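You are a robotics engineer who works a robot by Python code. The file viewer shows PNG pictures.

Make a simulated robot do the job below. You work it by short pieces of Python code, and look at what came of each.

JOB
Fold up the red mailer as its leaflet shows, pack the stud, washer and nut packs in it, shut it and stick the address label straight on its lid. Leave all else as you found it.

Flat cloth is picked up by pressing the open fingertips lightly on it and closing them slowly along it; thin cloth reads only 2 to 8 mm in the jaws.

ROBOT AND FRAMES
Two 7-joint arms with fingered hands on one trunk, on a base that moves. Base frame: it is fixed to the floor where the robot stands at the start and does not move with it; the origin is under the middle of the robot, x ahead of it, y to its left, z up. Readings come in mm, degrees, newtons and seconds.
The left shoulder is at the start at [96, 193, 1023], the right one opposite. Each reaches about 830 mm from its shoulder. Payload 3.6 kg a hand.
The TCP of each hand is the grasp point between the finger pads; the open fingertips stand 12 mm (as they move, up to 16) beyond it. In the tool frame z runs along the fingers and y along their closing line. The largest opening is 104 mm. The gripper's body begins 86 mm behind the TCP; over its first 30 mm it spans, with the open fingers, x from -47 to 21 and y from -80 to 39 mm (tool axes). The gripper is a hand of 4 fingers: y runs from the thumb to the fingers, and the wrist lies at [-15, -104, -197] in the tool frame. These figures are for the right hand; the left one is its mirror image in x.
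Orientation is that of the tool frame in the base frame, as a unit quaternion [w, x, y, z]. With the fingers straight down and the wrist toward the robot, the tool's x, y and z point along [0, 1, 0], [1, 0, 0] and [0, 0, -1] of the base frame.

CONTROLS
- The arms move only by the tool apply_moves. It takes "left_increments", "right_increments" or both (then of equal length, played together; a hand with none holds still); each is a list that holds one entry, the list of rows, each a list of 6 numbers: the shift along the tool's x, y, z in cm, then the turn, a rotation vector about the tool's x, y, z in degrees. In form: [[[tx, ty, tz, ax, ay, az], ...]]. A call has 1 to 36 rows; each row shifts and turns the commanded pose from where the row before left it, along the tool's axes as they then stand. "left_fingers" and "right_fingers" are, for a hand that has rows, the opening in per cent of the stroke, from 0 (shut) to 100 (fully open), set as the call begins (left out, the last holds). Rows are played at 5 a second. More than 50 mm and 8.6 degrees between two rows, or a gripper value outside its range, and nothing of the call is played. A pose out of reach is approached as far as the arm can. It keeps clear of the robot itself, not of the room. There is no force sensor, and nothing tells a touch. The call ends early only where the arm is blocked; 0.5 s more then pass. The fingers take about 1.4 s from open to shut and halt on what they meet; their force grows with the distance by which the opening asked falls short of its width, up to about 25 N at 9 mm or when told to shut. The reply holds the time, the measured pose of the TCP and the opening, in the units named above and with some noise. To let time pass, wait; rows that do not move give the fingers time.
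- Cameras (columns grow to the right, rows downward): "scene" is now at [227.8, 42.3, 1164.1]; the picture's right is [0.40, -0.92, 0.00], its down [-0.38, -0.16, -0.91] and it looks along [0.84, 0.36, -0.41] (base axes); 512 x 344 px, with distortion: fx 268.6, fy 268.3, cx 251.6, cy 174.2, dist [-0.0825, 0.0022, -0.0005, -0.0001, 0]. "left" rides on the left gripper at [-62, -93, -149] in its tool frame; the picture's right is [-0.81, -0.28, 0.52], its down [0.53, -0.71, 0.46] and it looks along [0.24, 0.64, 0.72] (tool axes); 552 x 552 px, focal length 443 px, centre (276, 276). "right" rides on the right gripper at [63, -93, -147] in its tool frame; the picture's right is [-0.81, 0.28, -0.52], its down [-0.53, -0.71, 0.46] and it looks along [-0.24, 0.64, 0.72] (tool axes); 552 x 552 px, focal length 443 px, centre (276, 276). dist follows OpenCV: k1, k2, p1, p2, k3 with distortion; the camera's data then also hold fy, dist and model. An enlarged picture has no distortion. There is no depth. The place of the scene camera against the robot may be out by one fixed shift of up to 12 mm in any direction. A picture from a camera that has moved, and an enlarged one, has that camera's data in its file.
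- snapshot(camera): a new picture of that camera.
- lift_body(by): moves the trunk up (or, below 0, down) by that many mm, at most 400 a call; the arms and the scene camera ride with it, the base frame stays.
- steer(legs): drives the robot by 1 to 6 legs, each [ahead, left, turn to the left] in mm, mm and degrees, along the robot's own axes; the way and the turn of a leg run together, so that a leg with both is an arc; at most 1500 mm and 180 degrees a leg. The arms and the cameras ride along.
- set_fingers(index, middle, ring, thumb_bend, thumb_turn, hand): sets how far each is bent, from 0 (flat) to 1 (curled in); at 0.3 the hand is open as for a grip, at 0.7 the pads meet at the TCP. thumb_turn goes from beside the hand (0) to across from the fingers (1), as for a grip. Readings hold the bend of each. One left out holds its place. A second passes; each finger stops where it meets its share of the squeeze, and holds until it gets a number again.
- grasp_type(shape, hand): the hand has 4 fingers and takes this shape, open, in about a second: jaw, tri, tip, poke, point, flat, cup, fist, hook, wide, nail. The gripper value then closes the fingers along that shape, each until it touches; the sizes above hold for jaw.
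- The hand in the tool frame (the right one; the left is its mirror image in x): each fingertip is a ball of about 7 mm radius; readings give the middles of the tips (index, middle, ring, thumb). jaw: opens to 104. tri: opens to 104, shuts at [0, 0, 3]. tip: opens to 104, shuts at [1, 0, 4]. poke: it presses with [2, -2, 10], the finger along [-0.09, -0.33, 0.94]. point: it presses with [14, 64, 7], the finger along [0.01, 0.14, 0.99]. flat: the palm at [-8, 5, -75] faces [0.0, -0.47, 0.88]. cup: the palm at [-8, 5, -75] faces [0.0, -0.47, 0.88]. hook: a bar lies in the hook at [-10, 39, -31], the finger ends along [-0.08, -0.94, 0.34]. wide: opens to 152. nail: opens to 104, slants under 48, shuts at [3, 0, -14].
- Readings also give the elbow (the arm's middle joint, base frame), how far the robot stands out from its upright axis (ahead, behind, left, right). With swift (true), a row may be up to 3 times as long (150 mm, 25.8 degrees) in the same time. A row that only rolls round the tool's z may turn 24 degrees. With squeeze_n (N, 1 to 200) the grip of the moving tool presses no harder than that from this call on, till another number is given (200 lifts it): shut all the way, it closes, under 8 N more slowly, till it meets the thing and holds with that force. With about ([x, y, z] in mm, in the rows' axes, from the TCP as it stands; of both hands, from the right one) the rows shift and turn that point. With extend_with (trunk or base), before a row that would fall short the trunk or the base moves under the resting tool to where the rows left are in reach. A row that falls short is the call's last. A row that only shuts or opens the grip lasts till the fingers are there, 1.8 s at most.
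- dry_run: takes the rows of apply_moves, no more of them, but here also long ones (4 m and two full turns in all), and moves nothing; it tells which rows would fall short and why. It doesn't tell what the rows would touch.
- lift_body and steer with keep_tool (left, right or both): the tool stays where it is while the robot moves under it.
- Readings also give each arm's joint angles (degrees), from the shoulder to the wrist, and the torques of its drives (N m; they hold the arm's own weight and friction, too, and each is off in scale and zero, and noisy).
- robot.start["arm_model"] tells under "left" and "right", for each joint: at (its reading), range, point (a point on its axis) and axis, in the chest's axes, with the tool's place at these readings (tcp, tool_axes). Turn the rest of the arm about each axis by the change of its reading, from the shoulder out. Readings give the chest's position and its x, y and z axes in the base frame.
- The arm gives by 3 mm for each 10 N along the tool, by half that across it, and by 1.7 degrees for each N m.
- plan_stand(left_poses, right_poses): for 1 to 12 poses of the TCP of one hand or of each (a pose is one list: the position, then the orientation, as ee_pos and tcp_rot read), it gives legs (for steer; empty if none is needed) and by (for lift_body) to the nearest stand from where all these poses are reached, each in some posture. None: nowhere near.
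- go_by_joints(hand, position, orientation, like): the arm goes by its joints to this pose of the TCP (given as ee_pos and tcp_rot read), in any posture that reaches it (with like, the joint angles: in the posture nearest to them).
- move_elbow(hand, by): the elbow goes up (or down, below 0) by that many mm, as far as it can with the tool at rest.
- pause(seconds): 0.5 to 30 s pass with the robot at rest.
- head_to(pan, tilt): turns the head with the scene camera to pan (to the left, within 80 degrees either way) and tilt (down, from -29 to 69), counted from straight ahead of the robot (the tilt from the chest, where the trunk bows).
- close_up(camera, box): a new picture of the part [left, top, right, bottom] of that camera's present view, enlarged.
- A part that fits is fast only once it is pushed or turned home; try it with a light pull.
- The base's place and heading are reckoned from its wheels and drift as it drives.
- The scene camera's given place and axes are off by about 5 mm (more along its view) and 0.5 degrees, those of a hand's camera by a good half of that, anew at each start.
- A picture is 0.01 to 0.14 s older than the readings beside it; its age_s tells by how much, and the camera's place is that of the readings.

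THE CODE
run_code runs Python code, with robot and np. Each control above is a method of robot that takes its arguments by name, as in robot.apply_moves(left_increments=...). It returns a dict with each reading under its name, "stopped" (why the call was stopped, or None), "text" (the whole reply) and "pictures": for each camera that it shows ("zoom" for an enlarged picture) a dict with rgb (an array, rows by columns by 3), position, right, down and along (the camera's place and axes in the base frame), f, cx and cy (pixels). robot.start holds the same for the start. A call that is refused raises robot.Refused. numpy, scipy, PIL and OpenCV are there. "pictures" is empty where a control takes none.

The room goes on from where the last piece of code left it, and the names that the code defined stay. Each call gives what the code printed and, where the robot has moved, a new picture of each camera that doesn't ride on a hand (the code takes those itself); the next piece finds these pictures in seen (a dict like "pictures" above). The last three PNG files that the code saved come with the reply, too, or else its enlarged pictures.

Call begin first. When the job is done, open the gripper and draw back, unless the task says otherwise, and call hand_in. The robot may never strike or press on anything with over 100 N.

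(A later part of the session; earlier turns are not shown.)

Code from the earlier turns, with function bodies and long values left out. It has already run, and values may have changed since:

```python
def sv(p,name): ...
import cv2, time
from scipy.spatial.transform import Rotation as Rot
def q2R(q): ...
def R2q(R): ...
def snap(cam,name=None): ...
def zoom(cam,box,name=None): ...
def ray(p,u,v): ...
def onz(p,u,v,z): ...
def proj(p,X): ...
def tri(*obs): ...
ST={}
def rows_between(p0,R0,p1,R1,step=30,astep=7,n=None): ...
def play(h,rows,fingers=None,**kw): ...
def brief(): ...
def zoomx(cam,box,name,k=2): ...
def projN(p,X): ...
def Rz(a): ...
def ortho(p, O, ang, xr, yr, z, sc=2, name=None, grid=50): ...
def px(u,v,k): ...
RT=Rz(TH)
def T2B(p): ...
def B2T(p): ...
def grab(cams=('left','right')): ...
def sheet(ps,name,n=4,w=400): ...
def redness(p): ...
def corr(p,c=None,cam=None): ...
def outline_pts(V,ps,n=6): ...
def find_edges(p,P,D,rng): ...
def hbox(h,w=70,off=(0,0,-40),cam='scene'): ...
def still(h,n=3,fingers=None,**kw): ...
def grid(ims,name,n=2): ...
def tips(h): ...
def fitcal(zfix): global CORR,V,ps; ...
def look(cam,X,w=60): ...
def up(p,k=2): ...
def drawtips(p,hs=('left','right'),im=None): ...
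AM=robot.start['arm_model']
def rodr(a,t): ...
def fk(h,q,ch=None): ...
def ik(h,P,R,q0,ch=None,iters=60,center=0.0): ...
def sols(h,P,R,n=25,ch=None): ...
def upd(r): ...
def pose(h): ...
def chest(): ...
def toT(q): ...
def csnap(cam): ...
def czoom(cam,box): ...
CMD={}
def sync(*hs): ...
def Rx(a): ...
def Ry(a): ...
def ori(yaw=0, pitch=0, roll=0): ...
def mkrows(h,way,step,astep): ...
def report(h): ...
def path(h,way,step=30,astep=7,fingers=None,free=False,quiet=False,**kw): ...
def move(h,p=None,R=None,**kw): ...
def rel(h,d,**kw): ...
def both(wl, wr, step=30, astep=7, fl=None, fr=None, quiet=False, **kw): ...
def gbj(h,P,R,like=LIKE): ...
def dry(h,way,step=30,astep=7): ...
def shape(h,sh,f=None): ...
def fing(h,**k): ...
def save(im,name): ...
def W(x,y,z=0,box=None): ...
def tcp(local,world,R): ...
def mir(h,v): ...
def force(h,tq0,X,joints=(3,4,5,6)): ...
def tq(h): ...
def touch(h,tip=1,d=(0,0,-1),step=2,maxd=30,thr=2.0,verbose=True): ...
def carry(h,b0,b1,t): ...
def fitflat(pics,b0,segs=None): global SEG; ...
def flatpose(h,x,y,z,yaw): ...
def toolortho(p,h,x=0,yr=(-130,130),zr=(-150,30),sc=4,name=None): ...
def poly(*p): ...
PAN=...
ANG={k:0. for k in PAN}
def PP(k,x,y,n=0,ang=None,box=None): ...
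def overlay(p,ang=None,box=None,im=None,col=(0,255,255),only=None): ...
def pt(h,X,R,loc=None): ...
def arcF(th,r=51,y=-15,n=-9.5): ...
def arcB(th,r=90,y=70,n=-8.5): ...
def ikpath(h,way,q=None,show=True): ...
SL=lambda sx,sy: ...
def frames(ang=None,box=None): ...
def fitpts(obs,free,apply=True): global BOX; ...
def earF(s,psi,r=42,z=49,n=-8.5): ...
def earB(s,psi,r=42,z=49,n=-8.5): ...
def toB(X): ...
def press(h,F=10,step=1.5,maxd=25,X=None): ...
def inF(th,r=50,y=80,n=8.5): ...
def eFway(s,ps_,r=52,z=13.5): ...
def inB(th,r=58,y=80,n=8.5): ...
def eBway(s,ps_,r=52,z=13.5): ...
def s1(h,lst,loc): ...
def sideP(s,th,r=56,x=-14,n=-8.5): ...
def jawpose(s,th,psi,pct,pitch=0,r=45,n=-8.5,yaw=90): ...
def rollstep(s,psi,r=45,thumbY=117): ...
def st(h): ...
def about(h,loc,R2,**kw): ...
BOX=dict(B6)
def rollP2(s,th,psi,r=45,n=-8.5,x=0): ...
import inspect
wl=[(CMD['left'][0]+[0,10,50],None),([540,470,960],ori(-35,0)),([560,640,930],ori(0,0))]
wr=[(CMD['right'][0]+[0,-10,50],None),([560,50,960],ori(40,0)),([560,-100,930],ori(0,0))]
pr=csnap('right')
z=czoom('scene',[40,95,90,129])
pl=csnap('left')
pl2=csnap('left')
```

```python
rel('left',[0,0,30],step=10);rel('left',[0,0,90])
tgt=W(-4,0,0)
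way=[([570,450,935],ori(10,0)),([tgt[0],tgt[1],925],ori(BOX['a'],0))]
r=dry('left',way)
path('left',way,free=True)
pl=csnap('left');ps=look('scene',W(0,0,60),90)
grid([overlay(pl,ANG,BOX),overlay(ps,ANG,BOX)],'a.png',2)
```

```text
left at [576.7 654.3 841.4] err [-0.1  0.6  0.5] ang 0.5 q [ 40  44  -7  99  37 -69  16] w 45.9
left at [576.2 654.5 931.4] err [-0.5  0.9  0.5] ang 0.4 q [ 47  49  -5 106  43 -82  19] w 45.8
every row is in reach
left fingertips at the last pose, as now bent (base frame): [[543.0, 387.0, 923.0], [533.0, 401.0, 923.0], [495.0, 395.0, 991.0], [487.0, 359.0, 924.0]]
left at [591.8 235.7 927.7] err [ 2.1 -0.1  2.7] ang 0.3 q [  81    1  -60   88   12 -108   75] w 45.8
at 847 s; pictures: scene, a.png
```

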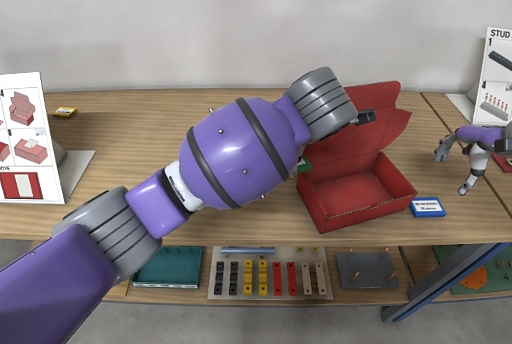

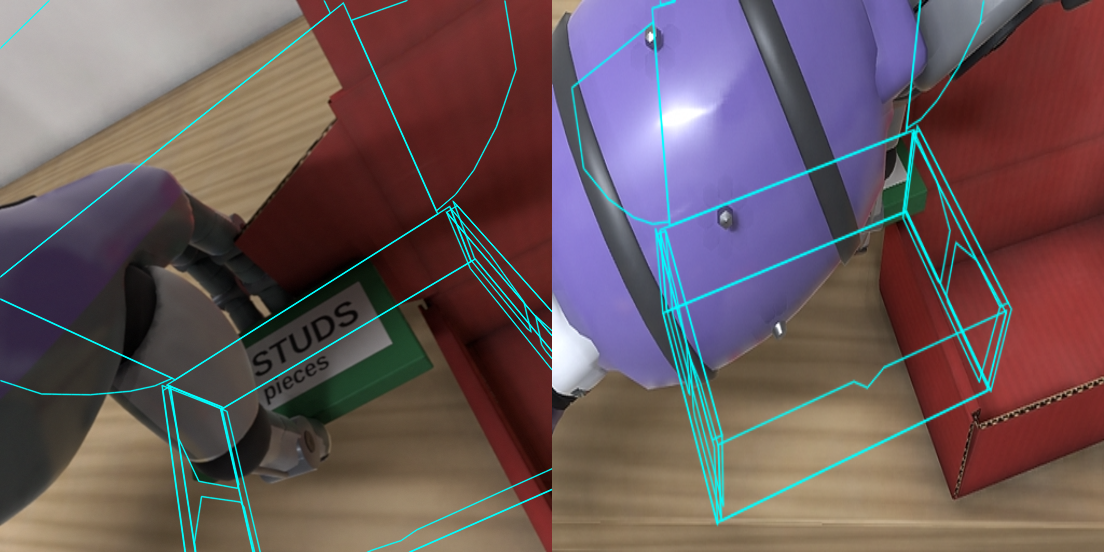

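```python
sync()
rel('left',[-5,15,0],step=10);move('left',[530,380,940],ori(0,0))
ps=csnap('scene')
z=czoom('scene',[270,60,470,240]);
print(z['rgb'].shape)
save(up(z,2)['rgb'] if isinstance(up(z,2),dict) else up(z,2),'a.png')
pr=csnap('right');pl=csnap('left');grid([pl['rgb'],pr['rgb']],'b.png',2)
```

```text
left at [587.3 250.  925.8] err [ 0.5 -0.7 -1.9] ang 0.4 q [  80    3  -59   92   12 -109   75] w 45.8
left at [528.  381.3 939.5] err [-2.   1.3 -0.5] ang 0.7 q [ 77  37 -58 124  31 -98  66] w 45.6
(346, 512, 3)
at 849 s; pictures: scene, a.png, b.png
```

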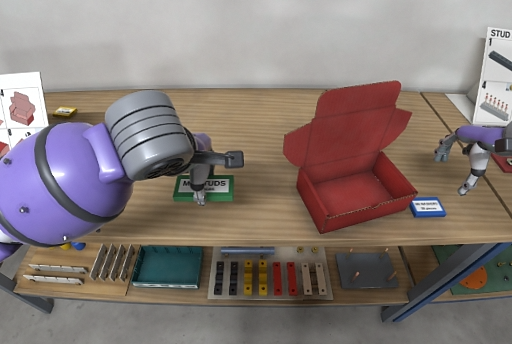

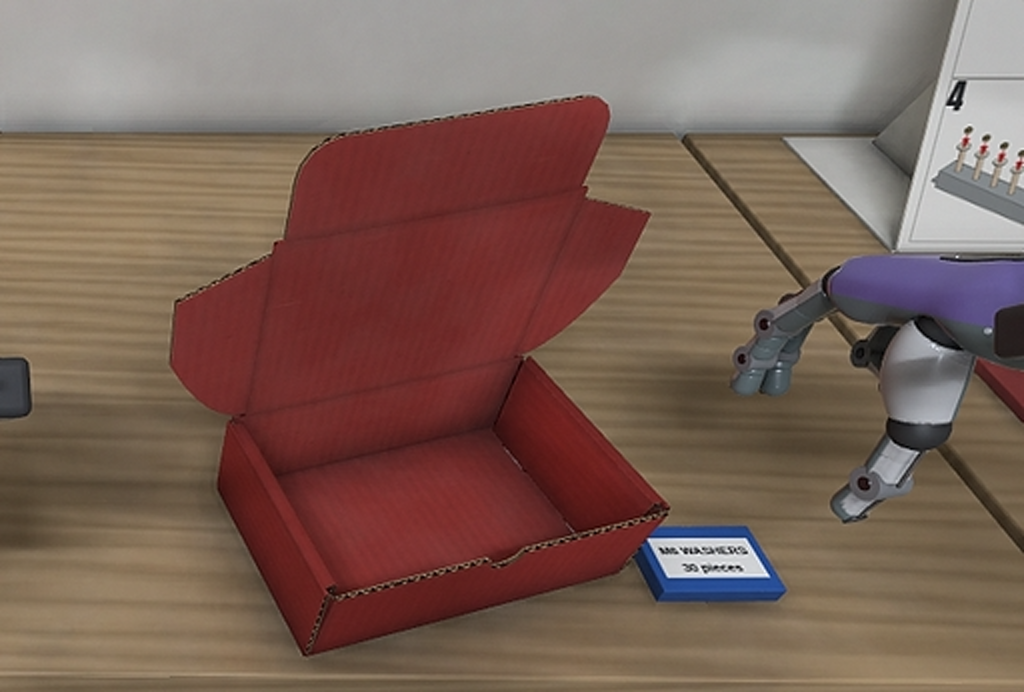

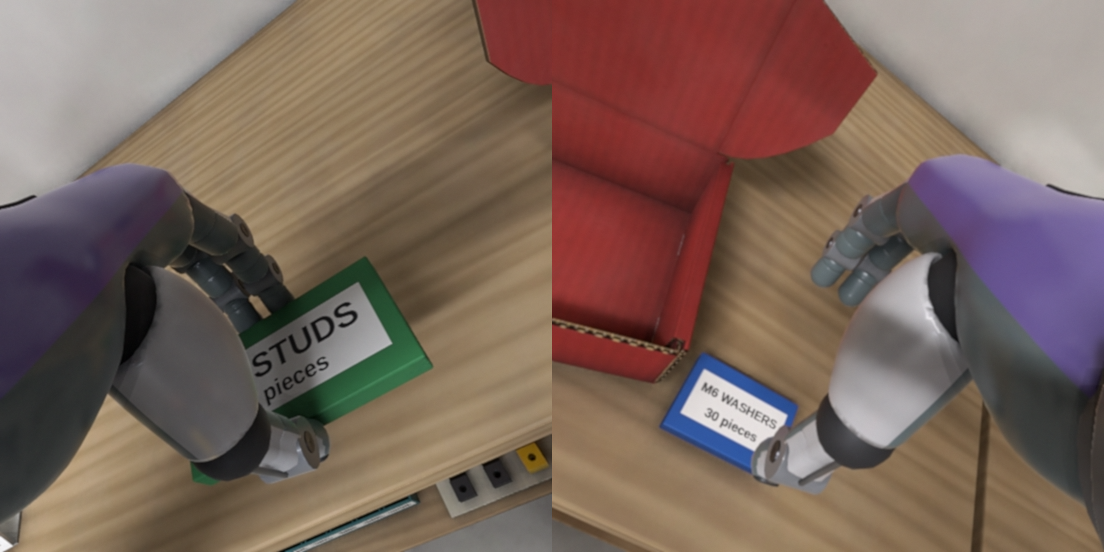

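```python
BOX['c']=np.array([610.,60.])
obs=[(z,'base',-66.5,108,305/2,654/2),(z,'base',66.5,108,219/2,487/2),(z,'lid',261,97.5,276/2,243/2),(z,'lid',261,-97.5,587/2,187/2),(pr,'base',-66.5,-108,105,381),(z,'lid',131,97.5,245/2,415/2),(z,'lid',131,-97.5,520/2,357/2),(pr,'lid',131,-97.5,724-552,156)]
fitpts(obs,['box','lid'])
print(BOX)
grid([overlay(z,ANG,BOX),overlay(pr,ANG,BOX)],'a.png',2)
```

```text
{'lid': -2.1} {'c': [601.8, 63.3], 'a': 15.2} res [2.4 1.4 0.9 0.8 2.  1.  2.5 4.5]
{'c': array([601.8,  63.3]), 'a': np.float64(15.21189520001934)}
at 849 s; pictures: a.png
```

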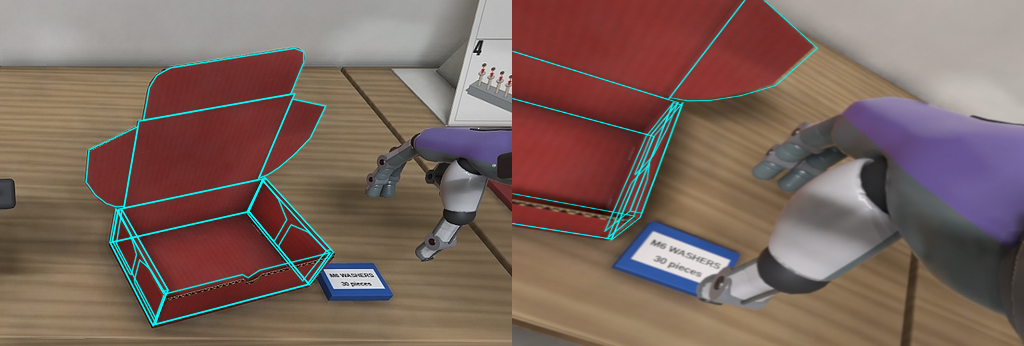

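```python
from matplotlib.path import Path as _P
```

```text
Traceback (most recent call last):
  File "code136", line 1, in <module>
    from matplotlib.path import Path as _P
ModuleNotFoundError: No module named 'matplotlib'
at 849 s; pictures: none, as the robot has not moved
```

```python
from scipy.spatial import cKDTree
PS={}
for k,(_,_,_,pl_) in PAN.items():
    pl_=np.array(pl_,float);lo=pl_.min(0);hi=pl_.max(0)
    g=np.array([(x,y) for x in np.arange(lo[0],hi[0],3.) for y in np.arange(lo[1],hi[1],3.)])
    c=pl_.astype(np.float32).reshape(-1,1,2)
    g=g[[cv2.pointPolygonTest(c,(float(x),float(y)),False)>=0 for x,y in g]]
    e=np.concatenate([np.linspace(pl_[i],pl_[(i+1)%len(pl_)],int(np.linalg.norm(pl_[i]-pl_[(i+1)%len(pl_)])/2)+2) for i in range(len(pl_))])
    PS[k]=np.c_[np.r_[g,e],np.zeros(len(g)+len(e))]
def spheres(h,ft=None,held=None):
    ft=np.array(ST[h+'_fingertips'] if ft is None else ft,float);S=[];N=[]
    sg=-1 if h=='left' else 1
    for i,x in enumerate((11,-11,-34)):
        m=np.array([sg*x,30,-82.]);t=ft[i];d=t-m;L=np.linalg.norm(d);n=np.array([0,d[2],-d[1]]);n/=np.linalg.norm(n)
        b=0.9*np.sqrt(max(49.5**2-(L/2)**2,0))
        for s in np.linspace(0,1,12): S.append([*(m+d*s+n*b*4*s*(1-s)),11-4*s]);N.append('f%d'%i)
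    m=np.array([0,-32,-108.]);t=ft[3];d=t-m;L=np.linalg.norm(d);n=np.array([0,-d[2],d[1]]);n/=np.linalg.norm(n)
    for s in np.linspace(0,1,14): S.append([*(m+d*s+n*10*4*s*(1-s)),20-13*s]);N.append('th')
    for x in(-30,-11,8):
        for s in np.linspace(0,1,6):
            S.append([sg*x,24-75*s,-92-55*s,17+5*s]);N.append('palm')
    S+= [[sg*63,-93,-150,25],[sg*-15,-104,-197,55],[sg*-15,-75,-170,40]];N+=['cam','wrist','wrist']
    if held is not None:
        for x in np.linspace(-held[0]/2+4,held[0]/2-4,10):
            for y in np.linspace(-held[1]/2+4,held[1]/2-4,6): S.append([x,y,held[2],6]);N.append('held')
    return np.array(S),N
def clear(h,way,ang=None,ft=None,held=None,skip=(),start=None,box=None,verbose=True):
    F=frames(ang,box);ks=[k for k in PS if k not in skip]
    X=np.concatenate([PS[k]@F[k][0].T+F[k][1] for k in ks]);lab=np.concatenate([[k]*len(PS[k]) for k in ks]);tr=cKDTree(X)
    S,N=spheres(h,ft,held);p0,R0=start or CMD[h];out=[]
    for p,R in way:
        p=p0 if p is None else np.array(p,float);R=R0 if R is None else R
        rv=Rot.from_matrix(R0.T@R).as_rotvec();n=int(max(np.linalg.norm(p-p0)/4,np.degrees(np.linalg.norm(rv))/1.5))+2;best=(1e9,)
        for s in np.linspace(0,1,n):
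            Rs=R0@Rot.from_rotvec(rv*s).as_matrix();Q=S[:,:3]@Rs.T+p0+(p-p0)*s
            d,j=tr.query(Q);d=d-S[:,3]-1.25;i=d.argmin()
            if d[i]<best[0]: best=(round(float(d[i]),1),N[i],str(lab[j[i]]),round(float(s),2))
        out.append(best);p0,R0=p,R
    if verbose: print(h,'clear',out)
    return out
still('right',3,30)
R=ori(BOX['a'],0)
way=[(W(-66.5,-38,125),R),(W(-66.5,-38,42),R)]
clear('right',way);dry('right',way);print(ST['right_fingertips'])
```

```text
right clear [(47.8, 'f1', 'iR', 0.57), (13.3, 'f2', 'front', 1.0)]
every row is in reach
right fingertips at the last pose, as now bent (base frame): [[544.0, 165.0, 838.0], [552.0, 150.0, 838.0], [535.0, 121.0, 897.0], [508.0, 134.0, 839.0]]
[[7.7, 23.3, 4.1], [-9.9, 22.4, 4.6], [-24.8, -6.6, -55.1], [0.2, -24.5, 2.7]]
at 851 s; pictures: scene
```

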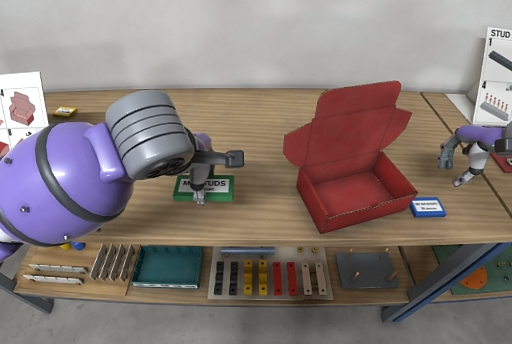

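```python
move('left',[530,580,940],ori(0,0))
R=ori(BOX['a'],0)
move('right',W(-67,-38,125),R,free=True)
move('right',W(-67,-38,42),R,free=True)
still('right',6,0,squeeze_n=14);print(tips('right'));report('right')
b0=dict(BOX);b1={'c':np.array([605.,290.]),'a':0.}
way=[carry('right',b0,b1,t) for t in np.linspace(0.1,1,10)]
dry('right',way)
save(csnap('right')['rgb'],'a.png')
```

```text
left at [527.1 581.6 937.3] err [-2.9  1.6 -2.7] ang 0.8 q [ 65  72 -44 123  50 -69  49] w 45.7
right at [548.   10.9 925.2] err [0.9 1.9 0.2] ang 0.3 q [ 83  73 -65 114  61 -54  30] w 33.0
right at [547.5   9.3 842.6] err [0.3 0.3 0.6] ang 0.2 q [ 73  70 -68 109  51 -44  33] w 33.0
[[549.4  19.5 840.8]
 [552.7   1.6 839. ]
 [548.8 -16.8 907.6]
 [538.6   6.7 840.2]]
right at [547.3   9.1 843.1] err [ 0.  -0.1  0.9] ang 0.1 q [ 73  70 -68 109  51 -44  33] w 1.3
every row is in reach
right fingertips at the last pose, as now bent (base frame): [[459.0, 388.0, 839.0], [464.0, 370.0, 839.0], [458.0, 352.0, 907.0], [449.0, 376.0, 840.0]]
at 858 s; pictures: scene, a.png
```

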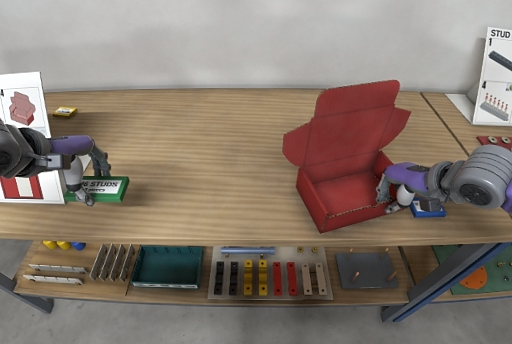

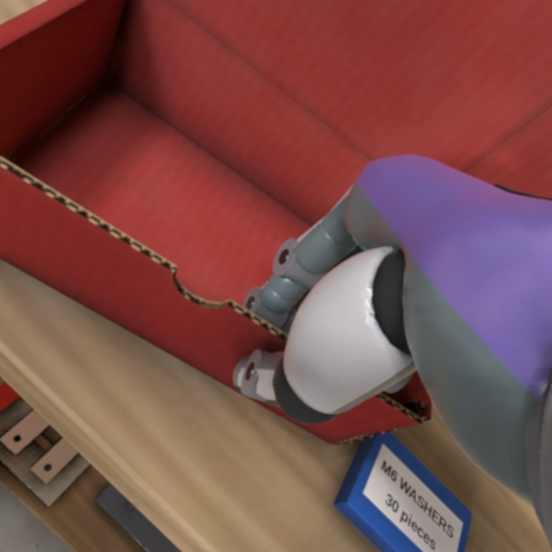

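```python
path('right',way,step=14)
BOX.update(b1)
z=look('scene',W(0,0,110),110);pr=csnap('right')
grid([overlay(z),overlay(pr)],'a.png',2)
```

```text
right at [538.2 252.4 842.2] err [ 0.1  0.3 -0. ] ang 0.3 q [ 75  30 -72 112  21 -86  72] w 1.2
at 863 s; pictures: scene, a.png
```

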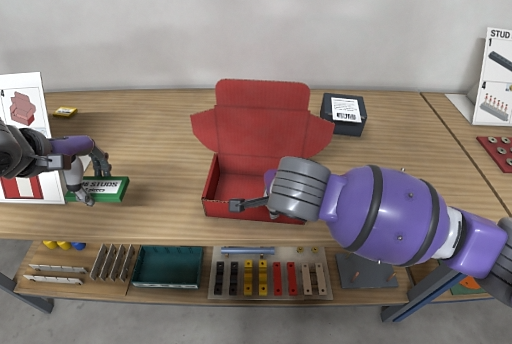

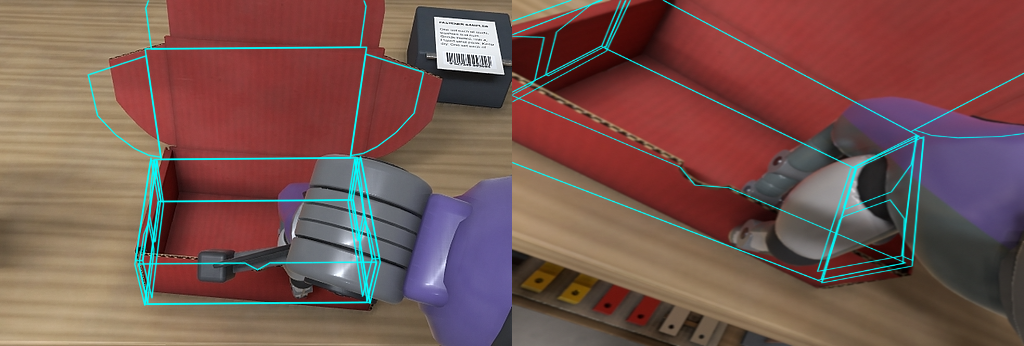

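```python
move('right',None,ori(5,0),astep=2)
still('right',3,30,squeeze_n=200)
rel('right',[0,0,85])
way=[([560,60,940],ori(0,0)),([567,-108.5,900],ori(0,0))]
clear('right',way);path('right',way,free=True)
z=look('scene',W(0,0,110),110)
zz=up(z,2);save(overlay(zz),'a.png')
```

```text
right at [537.9 251.5 842.5] err [-0.2 -0.5  0.3] ang 0.3 q [ 76  32 -72 112  23 -82  68] w 0.3
right at [536.7 250.7 927.7] err [-1.5 -1.4  0.5] ang 0.3 q [ 83  32 -66 118  32 -93  66] w 31.6
right clear [(51.1, 'f1', 'pR', 0.29), (85.4, 'f0', 'wR', 0.0)]
right at [ 567.8 -109.9  900.2] err [ 0.8 -1.4  0.2] ang 0.3 q [ 70  76 -54 100  63 -49  27] w 31.6
at 870 s; pictures: scene, a.png
```

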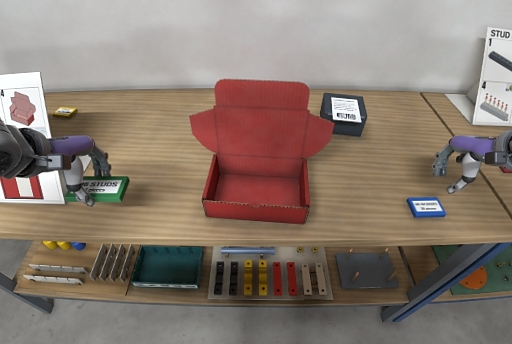

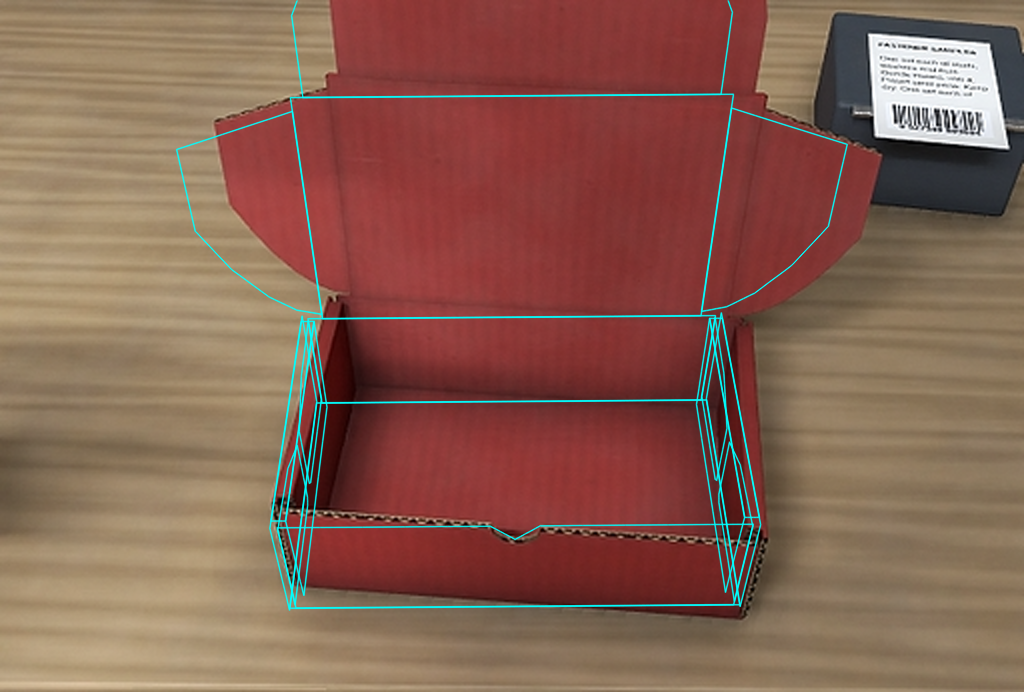

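```python
obs=[(zz,'base',-66.5,108,295,585),(zz,'base',-66.5,-108,744,617),(zz,'lid',261,97.5,327,74),(zz,'lid',261,-97.5,766,95),(zz,'wL',240,152.7,215,122),(zz,'lid',131,97.5,347,295),(zz,'front',-131,0+11,492,527)]
print(np.array(PAN['wL'][3]),np.array(PAN['tuck'][3]))
fitpts([o for i,o in enumerate(obs) if i!=4],['box','lid'])
save(overlay(zz),'a.png')
R=ori(BOX['a'],0)
way=[(W(-50,180,135),R),(W(-20,60,125),R),(W(-4,0,110),R),(W(-4,0,16),R)]
clear('left',way,held=(103,51,6));dry('left',way)
```

```text
[[134.   97.5]
 [137.  110. ]
 [146.  123. ]
 [164.  139. ]
 [188.  152.7]
 [234.5 152.7]
 [254.   97.5]] [[261. -92.]
 [300. -92.]
 [313. -86.]
 [319. -72.]
 [319.  72.]
 [313.  86.]
 [300.  92.]
 [261.  92.]]
{'lid': -5.4} {'c': [607.1, 283.0], 'a': -5.4} res [0.7 2.3 1.  1.2 9.1 7.5]
left clear [(59.6, 'held', 'sL', 1.0), (33.3, 'f1', 'lid', 1.0), (15.9, 'f1', 'lid', 1.0), (1.5, 'held', 'base', 1.0)]
every row is in reach
left fingertips at the last pose, as now bent (base frame): [[543.0, 422.0, 811.0], [540.0, 440.0, 811.0], [504.0, 450.0, 880.0], [480.0, 421.0, 812.0]]
at 870 s; pictures: scene, a.png
```

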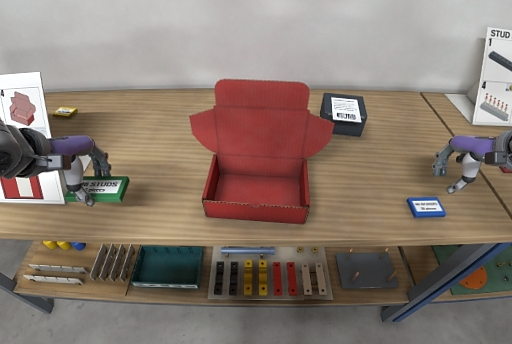

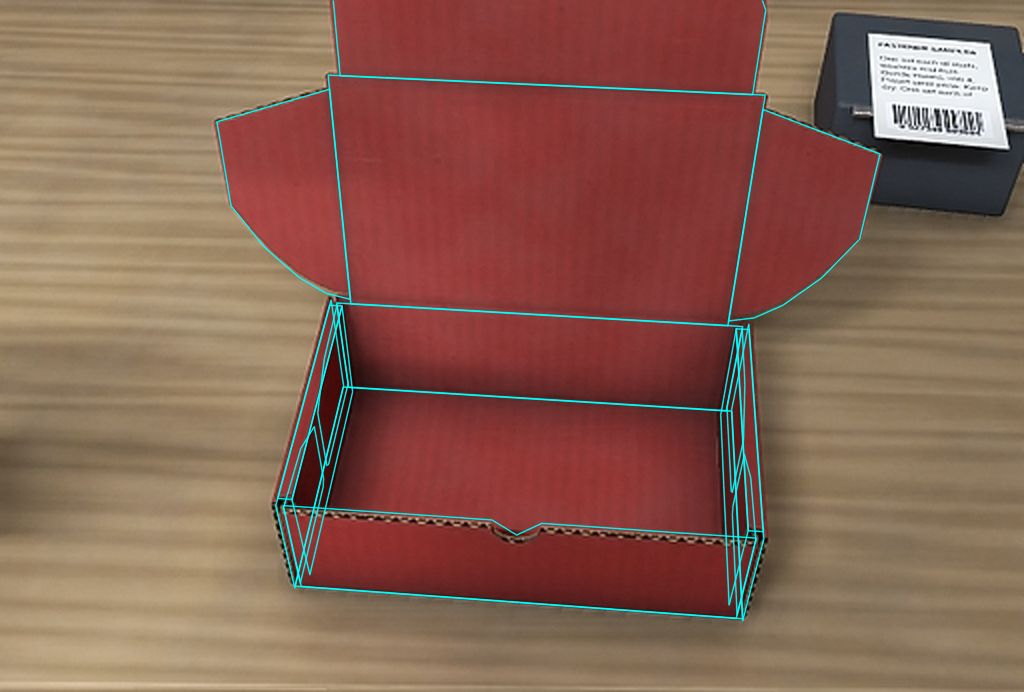

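```python
way=[(W(-50,180,135),R),(W(-20,60,125),R),(W(0,0,110),R)]
path('left',way,free=True)
move('left',W(0,0,40),R,step=18,free=True)
p1=csnap('left')
move('left',W(0,0,15),R,step=8)
still('left',3,55,squeeze_n=200)
print(tips('left'),[toB(t) for t in tips('left')])
rel('left',[0,0,95],step=20)
p2=csnap('left')
grid([overlay(p1),overlay(p2)],'a.png',2)
```

```text
left at [605.7 283.6 907.5] err [-1.4  0.6 -2.5] ang 0.5 q [ 82  18 -63  97  26 -87  58] w 45.6
left at [607.2 283.5 840.9] err [0.1 0.5 0.9] ang 0.2 q [ 76  17 -66  91  21 -79  58] w 45.6
left at [606.4 283.4 816.2] err [-0.7  0.4  1.2] ang 0.4 q [ 75  17 -67  88  20 -75  58] w 45.7
[[641.3 270.5 810.6]
 [644.9 289.3 810. ]
 [605.9 307.9 879.3]
 [569.5 287.  812.3]] [array([35.2, -9.2, 10.6]), array([37.1,  9.9, 10. ]), array([-3.5, 24.7, 79.3]), array([-37.8,   0.4,  12.3])]
left at [607.3 283.5 910.8] err [0.2 0.5 0.8] ang 0.3 q [ 82  18 -62  96  27 -88  57] w 57.2
at 879 s; pictures: scene, a.png
```

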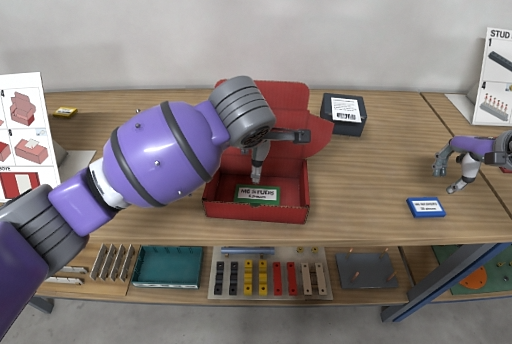

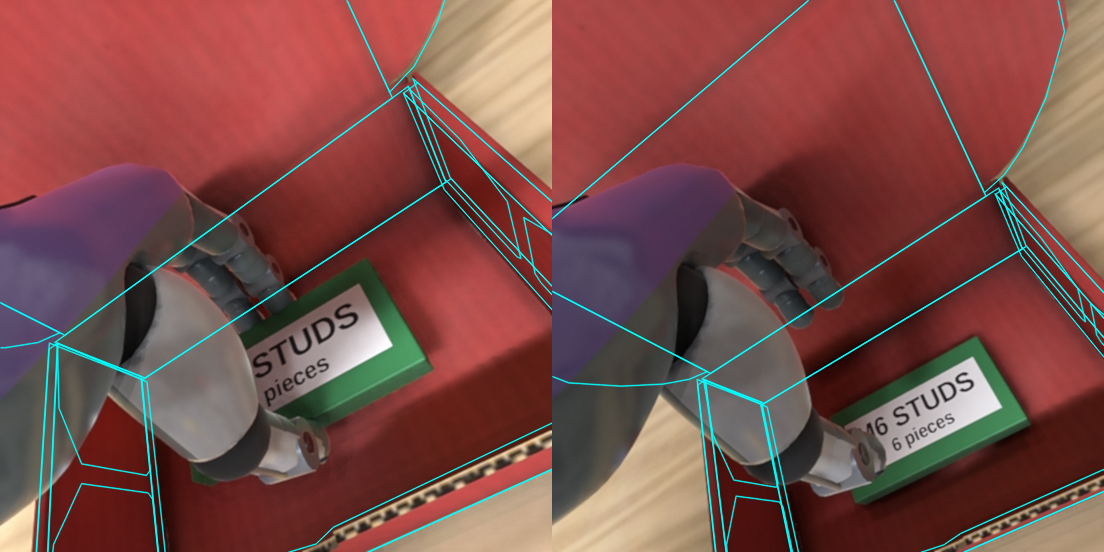

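```python
way=[(W(-25,30,130),R),(W(-60,180,140),R),([530,580,960],ori(0,0))]
assert min(c[0] for c in clear('left',way))>3
path('left',way)
still('right',3,70)
move('right',[567,-108.5,832],ori(0,0),free=True)
move('right',[567,-108.5,812],ori(0,0),step=10)
still('right',8,0,squeeze_n=8);report('right');zp=pose('right')[0][2]
rel('right',[0,0,30],step=10);rel('right',[0,0,90])
pr=csnap('right');save(pr['rgb'],'a.png')
way=[(W(-50,-180,135),R),(W(-20,-60,125),R),(W(0,0,110),R),(W(0,0,40),R)]
clear('right',way,held=(74,49,6));dry('right',way);print(zp)
```

```text
left clear [(9.4, 'f1', 'lid', 0.0), (36.2, 'f1', 'lid', 0.0), (73.8, 'f0', 'wL', 0.0)]
left at [526.5 581.7 959.7] err [-3.5  1.7 -0.3] ang 0.4 q [ 68  72 -43 123  53 -71  47] w 57.2
right at [ 567.  -107.5  829.3] err [ 0.   1.  -2.7] ang 0.3 q [ 67  72 -61  94  57 -40  30] w 71.4
right at [ 566.8 -109.3  812.9] err [-0.2 -0.8  0.9] ang 0.3 q [ 66  71 -61  92  55 -38  31] w 71.3
right at [ 566.4 -109.4  812.6] err [-0.6 -0.9  0.6] ang 0.3 q [ 66  71 -61  92  55 -38  31] w 44.9
right at [ 567.7 -109.5  840.8] err [ 0.7 -1.  -1.2] ang 0.3 q [ 68  73 -60  95  58 -41  30] w 44.6
right at [ 566.4 -110.2  931.1] err [-0.6 -1.7 -0.9] ang 0.3 q [ 74  78 -54 102  66 -53  27] w 44.7
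right clear [(66.2, 'held', 'pR', 1.0), (33.7, 'f0', 'lid', 1.0), (12.4, 'f0', 'lid', 1.0), (5.9, 'f0', 'lid', 1.0)]
every row is in reach
right fingertips at the last pose, as now bent (base frame): [[545.0, 439.0, 836.0], [548.0, 421.0, 836.0], [517.0, 400.0, 905.0], [487.0, 421.0, 837.0]]
812.6
at 890 s; pictures: scene, a.png
```

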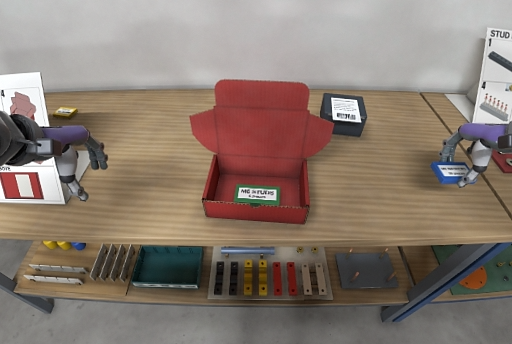

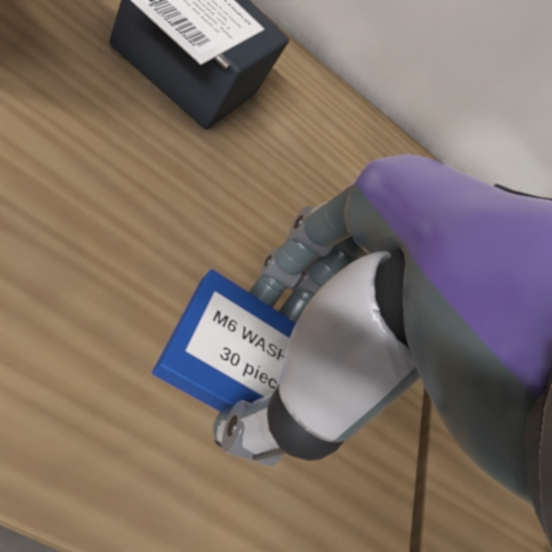

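```python
path('right',way[:3],free=True)
move('right',W(0,0,45),R,step=18,free=True)
move('right',W(0,0,27.5),R,step=6)
p1=csnap('right')
still('right',3,55,squeeze_n=200)
rel('right',[0,0,85],step=20)
p2=csnap('right')
way=[(W(-25,-30,130),R),(W(-60,-180,140),R),([520,0,1000],ori(0,15))]
assert min(c[0] for c in clear('right',way))>3
path('right',way)
z=look('scene',W(0,0,40),70)
grid([overlay(p1),overlay(p2),overlay(z)],'a.png',3)
```

```text
right at [606.5 281.3 910.3] err [-0.5 -1.7  0.3] ang 0.2 q [ 87  20 -69  97  28 -91  70] w 44.7
right at [610.3 283.2 843.1] err [ 3.3  0.2 -1.9] ang 0.2 q [ 82  19 -72  91  23 -83  72] w 44.5
right at [608.5 283.8 828.6] err [1.4 0.8 1.1] ang 0.2 q [ 80  19 -73  90  22 -82  72] w 44.4
right at [608.  282.1 913.2] err [ 0.9 -0.9  0.7] ang 0.2 q [ 87  19 -68  97  28 -92  70] w 58.1
right clear [(9.0, 'f1', 'lid', 0.0), (35.5, 'f1', 'lid', 0.0), (74.1, 'f0', 'wR', 0.0)]
right at [ 520.6   -0.3 1000.5] err [ 0.6 -0.3  0.5] ang 0.4 q [ 71  85 -51 134  39 -57  63] w 58.1
at 902 s; pictures: scene, a.png
```

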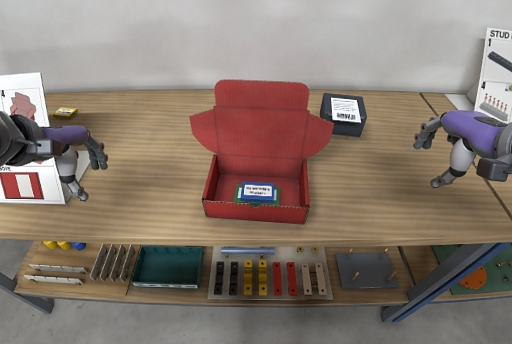

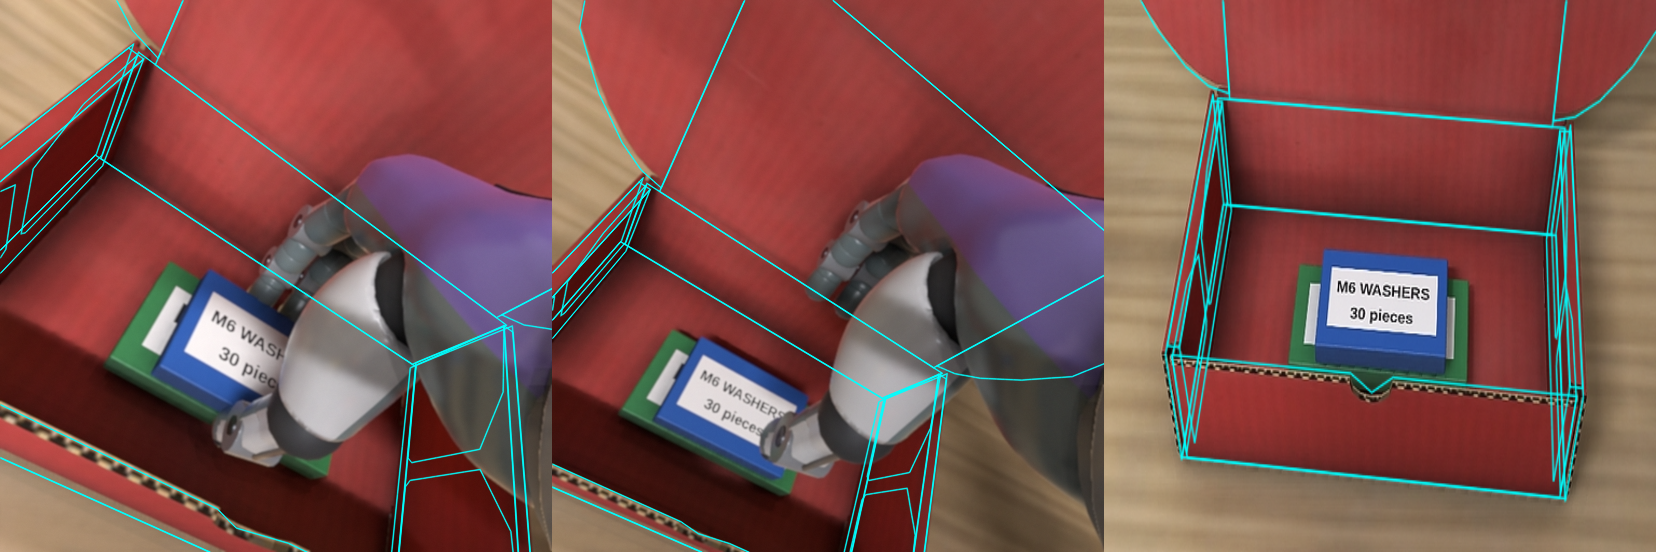

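```python
upd(robot.head_to(pan=35,tilt=35))
ps=csnap('scene');save(up(ps,2)['rgb'],'a.png')
print({k:v for k,v in ST.items() if not isinstance(v,(dict,)) and 'text' not in k and 'joint' not in k and 'finger' not in k})
```

```text
{'stopped': None, 'clock': 903.2, 'left_ee_pos': [364.7, 694.8, 959.6], 'left_tcp_rot': [-0.001, 0.611, 0.792, -0.002], 'left_grip_width': 57.2, 'left_shape': 'tri', 'left_bend': [0.48, 0.48, 0.95, 0.48, 1.0], 'left_elbow': [-0.1, 801.2, 1124.7], 'right_ee_pos': [504.2, 129.9, 1000.2], 'right_tcp_rot': [0.079, 0.608, 0.783, 0.106], 'right_grip_width': 58.1, 'right_shape': 'tri', 'right_bend': [0.48, 0.48, 0.95, 0.47, 1.0], 'right_elbow': [201.8, -162.2, 1173.6], 'trunk travel left (down, up)': [-426.0, 110.0], 'robot x, y, heading': [-30.7, 297.1, 14.6], 'stands out': [552.0, 260.0, 558.0, 570.0], 'chest position': [12.3, 304.5, 1205.3], 'chest axes': [[0.8721, 0.2243, -0.4349], [-0.2491, 0.9685, 0.0], [0.4212, 0.1084, 0.9005]], 'head pan, tilt': [35.0, 34.9], 'left hand out of reach, approached as far as the arm can': 'row 18 (row 18: joint 4 at its end (1 is at the shoulder); short by 5.0 mm and 2.0 degrees)'}
at 903 s; pictures: scene, a.png
```

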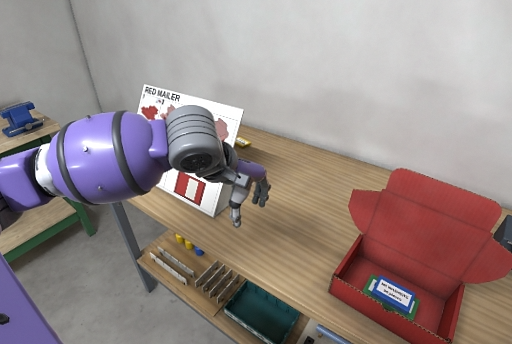

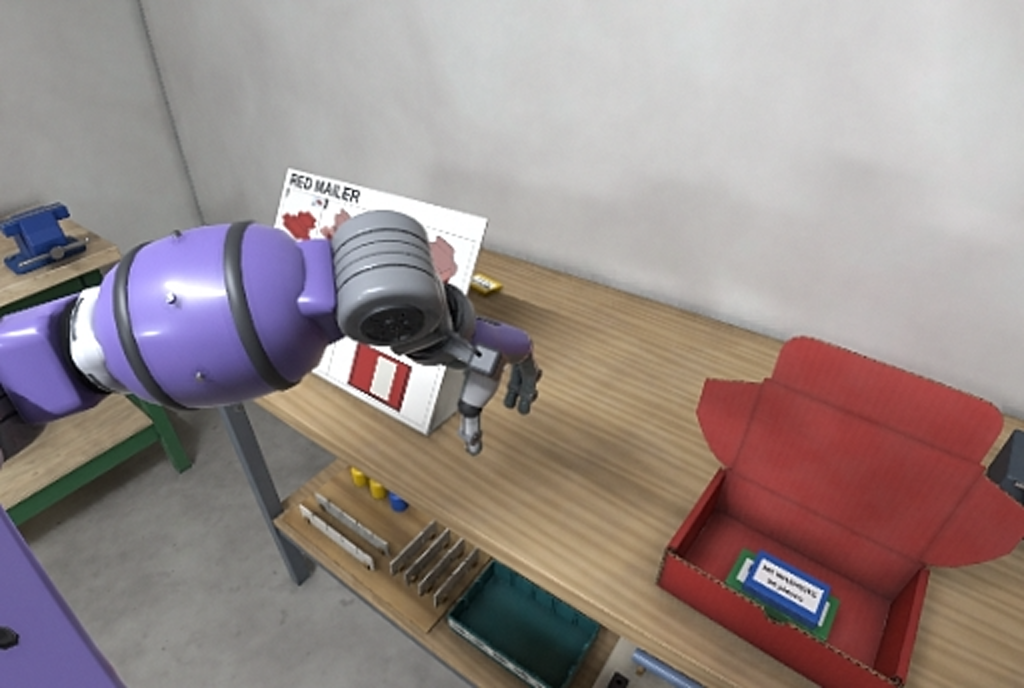

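```python
psA=ps
way=[([640,580,1020],ori(15,20)),([720,600,1060],ori(35,25))]
clear('left',way);dry('left',way)
path('left',way)
pl=csnap('left');ps=csnap('scene')
save(up(pl,2)['rgb'],'a.png')
print(onz(psA,485/2,283/2,811),onz(psA,428/2,433/2,800))
```

```text
left clear [(154.5, 'f0', 'wL', 0.81), (137.0, 'cam', 'tuck', 1.0)]
every row is in reach
left fingertips at the last pose, as now bent (base frame): [[574.0, 781.0, 1071.0], [561.0, 794.0, 1072.0], [508.0, 755.0, 1108.0], [524.0, 738.0, 1042.0]]
left at [ 718.2  601.2 1058.9] err [-1.8  1.2 -1.1] ang 0.3 q [ 88  40 -48  93   9 -89  63] w 56.8
[972.8 928.7 811. ] [590.5 746.9 800. ]
at 905 s; pictures: scene, a.png
```

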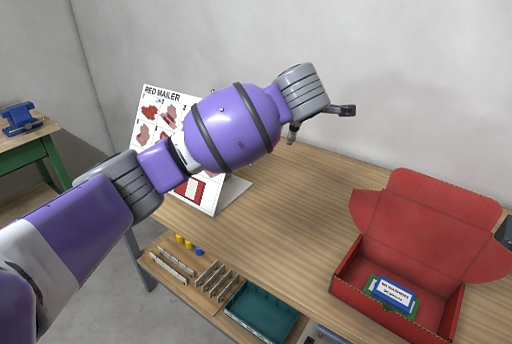

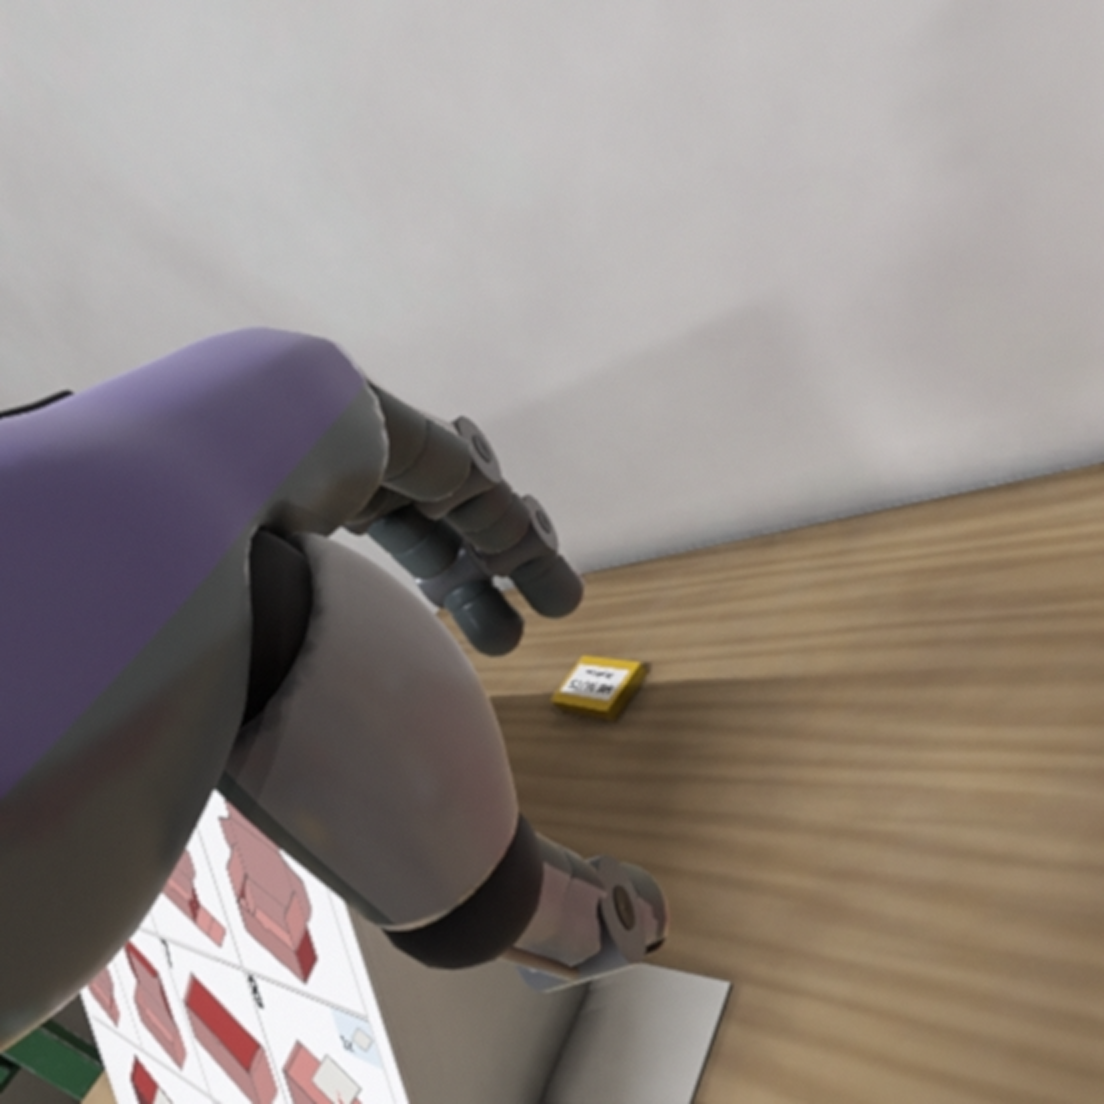

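```python
zn=look('left',np.array([975,930,811.]),40)
ortho(zn,(0,0),0,(915,1045),(870,1000),812,4,'o1.png',20)
A=onz(psA,428/2,433/2,800);B=onz(pl,731/2,982/2,803);print(A,B,onz(ps,252,183,803))
def onplane(p,u,v,P0,n):
    a=onz(p,u,v,800);b=onz(p,u,v,900);t=((np.array(P0)-a)@n)/((b-a)@n);return a+t*(b-a)
d=B-A;n=np.array([-d[1],d[0],0]);C=onplane(psA,488/2,218/2,A,n);print('top right',C,'top left',onz(psA,290/2,168/2,C[2]))
print('wall',onz(pl,600/2,570/2,800),onz(pl,1100/2,462/2,800))
print(tri((zn,*proj(zn,onz(pl,600/2,682/2,812))),(psA,484/2,282/2)))
```

```text
[590.5 746.9 800. ] [779.8 738.4 803. ] [773.  744.2 803. ]
top right [ 733.6  740.5 1066.8] top left [ 738.9 1155.6 1066.8]
wall [1127.2 1019.2  800. ] [1121.7  606.2  800. ]
(array([983.3, 938.4, 803.6]), [2.0, 2.0])
at 905 s; pictures: o1.png
```

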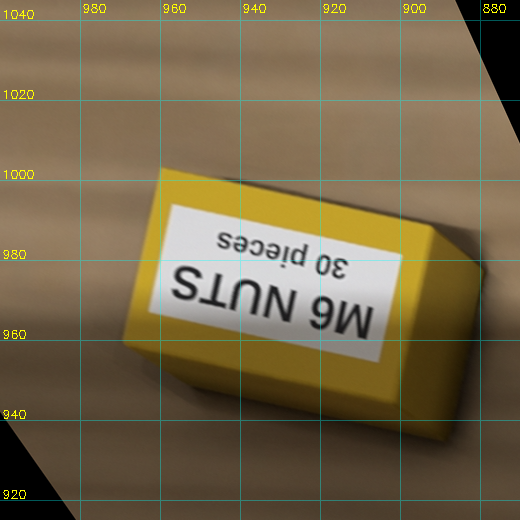

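```python
for h in('left','right'):
    p,R_,pts,axs,_=fk(h,ST[h+'_joint angles']);print(h,pts.round(0).tolist(),np.linalg.norm(pts[3]-pts[1]),np.linalg.norm(pts[5]-pts[3]),np.linalg.norm(pts[6]-pts[5]),AM[h]['range'])
def Bpose(P,R): return [float(x) for x in RT@np.array(P,float)]+[float(x) for x in R2q(RT@R)]
for h,yaw,pi in(('right',78,0),('right',78,20),('left',-12,0),('left',-12,25),('left',78,0)):
    r=robot.plan_stand(**{h+'_poses':[Bpose([974,930,812],ori(yaw,pi)),Bpose([974,930,880],ori(yaw,pi))]});print(h,yaw,pi,r['text'][:300])
```

```text
left [[109.0, 418.0, 1194.0], [109.0, 486.0, 1194.0], [173.0, 545.0, 1160.0], [343.0, 667.0, 1092.0], [428.0, 629.0, 1118.0], [565.0, 512.0, 1194.0], [605.0, 540.0, 1168.0]] 313.3921816452307 289.4418005022872 54.99884700363099 [[-66.0, 170.0], [-23.0, 147.0], [-147.0, 147.0], [2.0, 144.0], [-164.0, 164.0], [-115.0, 115.0], [-172.0, 172.0]]
right [[108.0, 168.0, 1194.0], [108.0, 100.0, 1194.0], [113.0, 7.0, 1189.0], [155.0, -209.0, 1174.0], [238.0, -160.0, 1168.0], [369.0, -15.0, 1163.0], [412.0, -15.0, 1129.0]] 313.40747460935876 289.5212176342828 55.09499189234725 [[-66.0, 170.0], [-23.0, 147.0], [-147.0, 147.0], [2.0, 144.0], [-164.0, 164.0], [-115.0, 115.0], [-172.0, 172.0]]
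right 78 0 legs: [[300.0, 525.0, 0.0], [0.0, 0.0, 30.0]]
by: -100.0
right 78 20 legs: [[300.0, 525.0, 0.0], [0.0, 0.0, 15.0]]
by: -200.0
left -12 0 legs: [[300.0, 300.0, 0.0]]
by: -200.0
left -12 25 legs: [[300.0, 225.0, 0.0]]
by: -100.0
left 78 0 legs: [[300.0, 300.0, 0.0], [0.0, 0.0, -15.0]]
by: -100.0
at 905 s; pictures: scene
```

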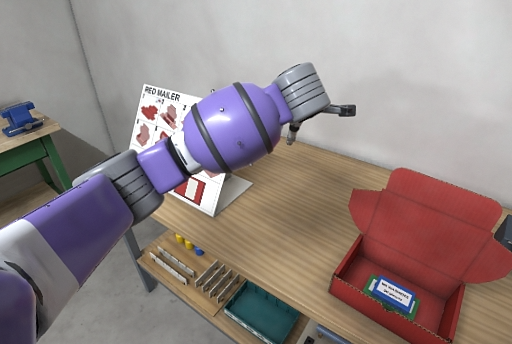

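```python
for x in(1020,1060,1100,1200):
    r=robot.plan_stand(left_poses=[Bpose([x,600,850],ori(0,0))]);print(x,r['text'][:200].replace('\n',' '))
upd(robot.head_to(pan=0,tilt=69))
ps=csnap('scene');save(up(ps,2)['rgb'],'a.png');print(ps['position'] if 'position' in ps else ps.keys())
```

```text
1020 legs: [[300.0, 75.0, 0.0]] by: -200.0
1060 legs: [[300.0, 150.0, 0.0], [0.0, 0.0, -15.0]] by: -100.0
1100 legs: [[300.0, 150.0, 0.0], [0.0, 0.0, -30.0]] by: -100.0
1200 legs: [[300.0, 300.0, 0.0], [0.0, 0.0, -60.0]] by: -100.0
[ 187.6  295.4 1273.5]
at 907 s; pictures: scene, a.png
```

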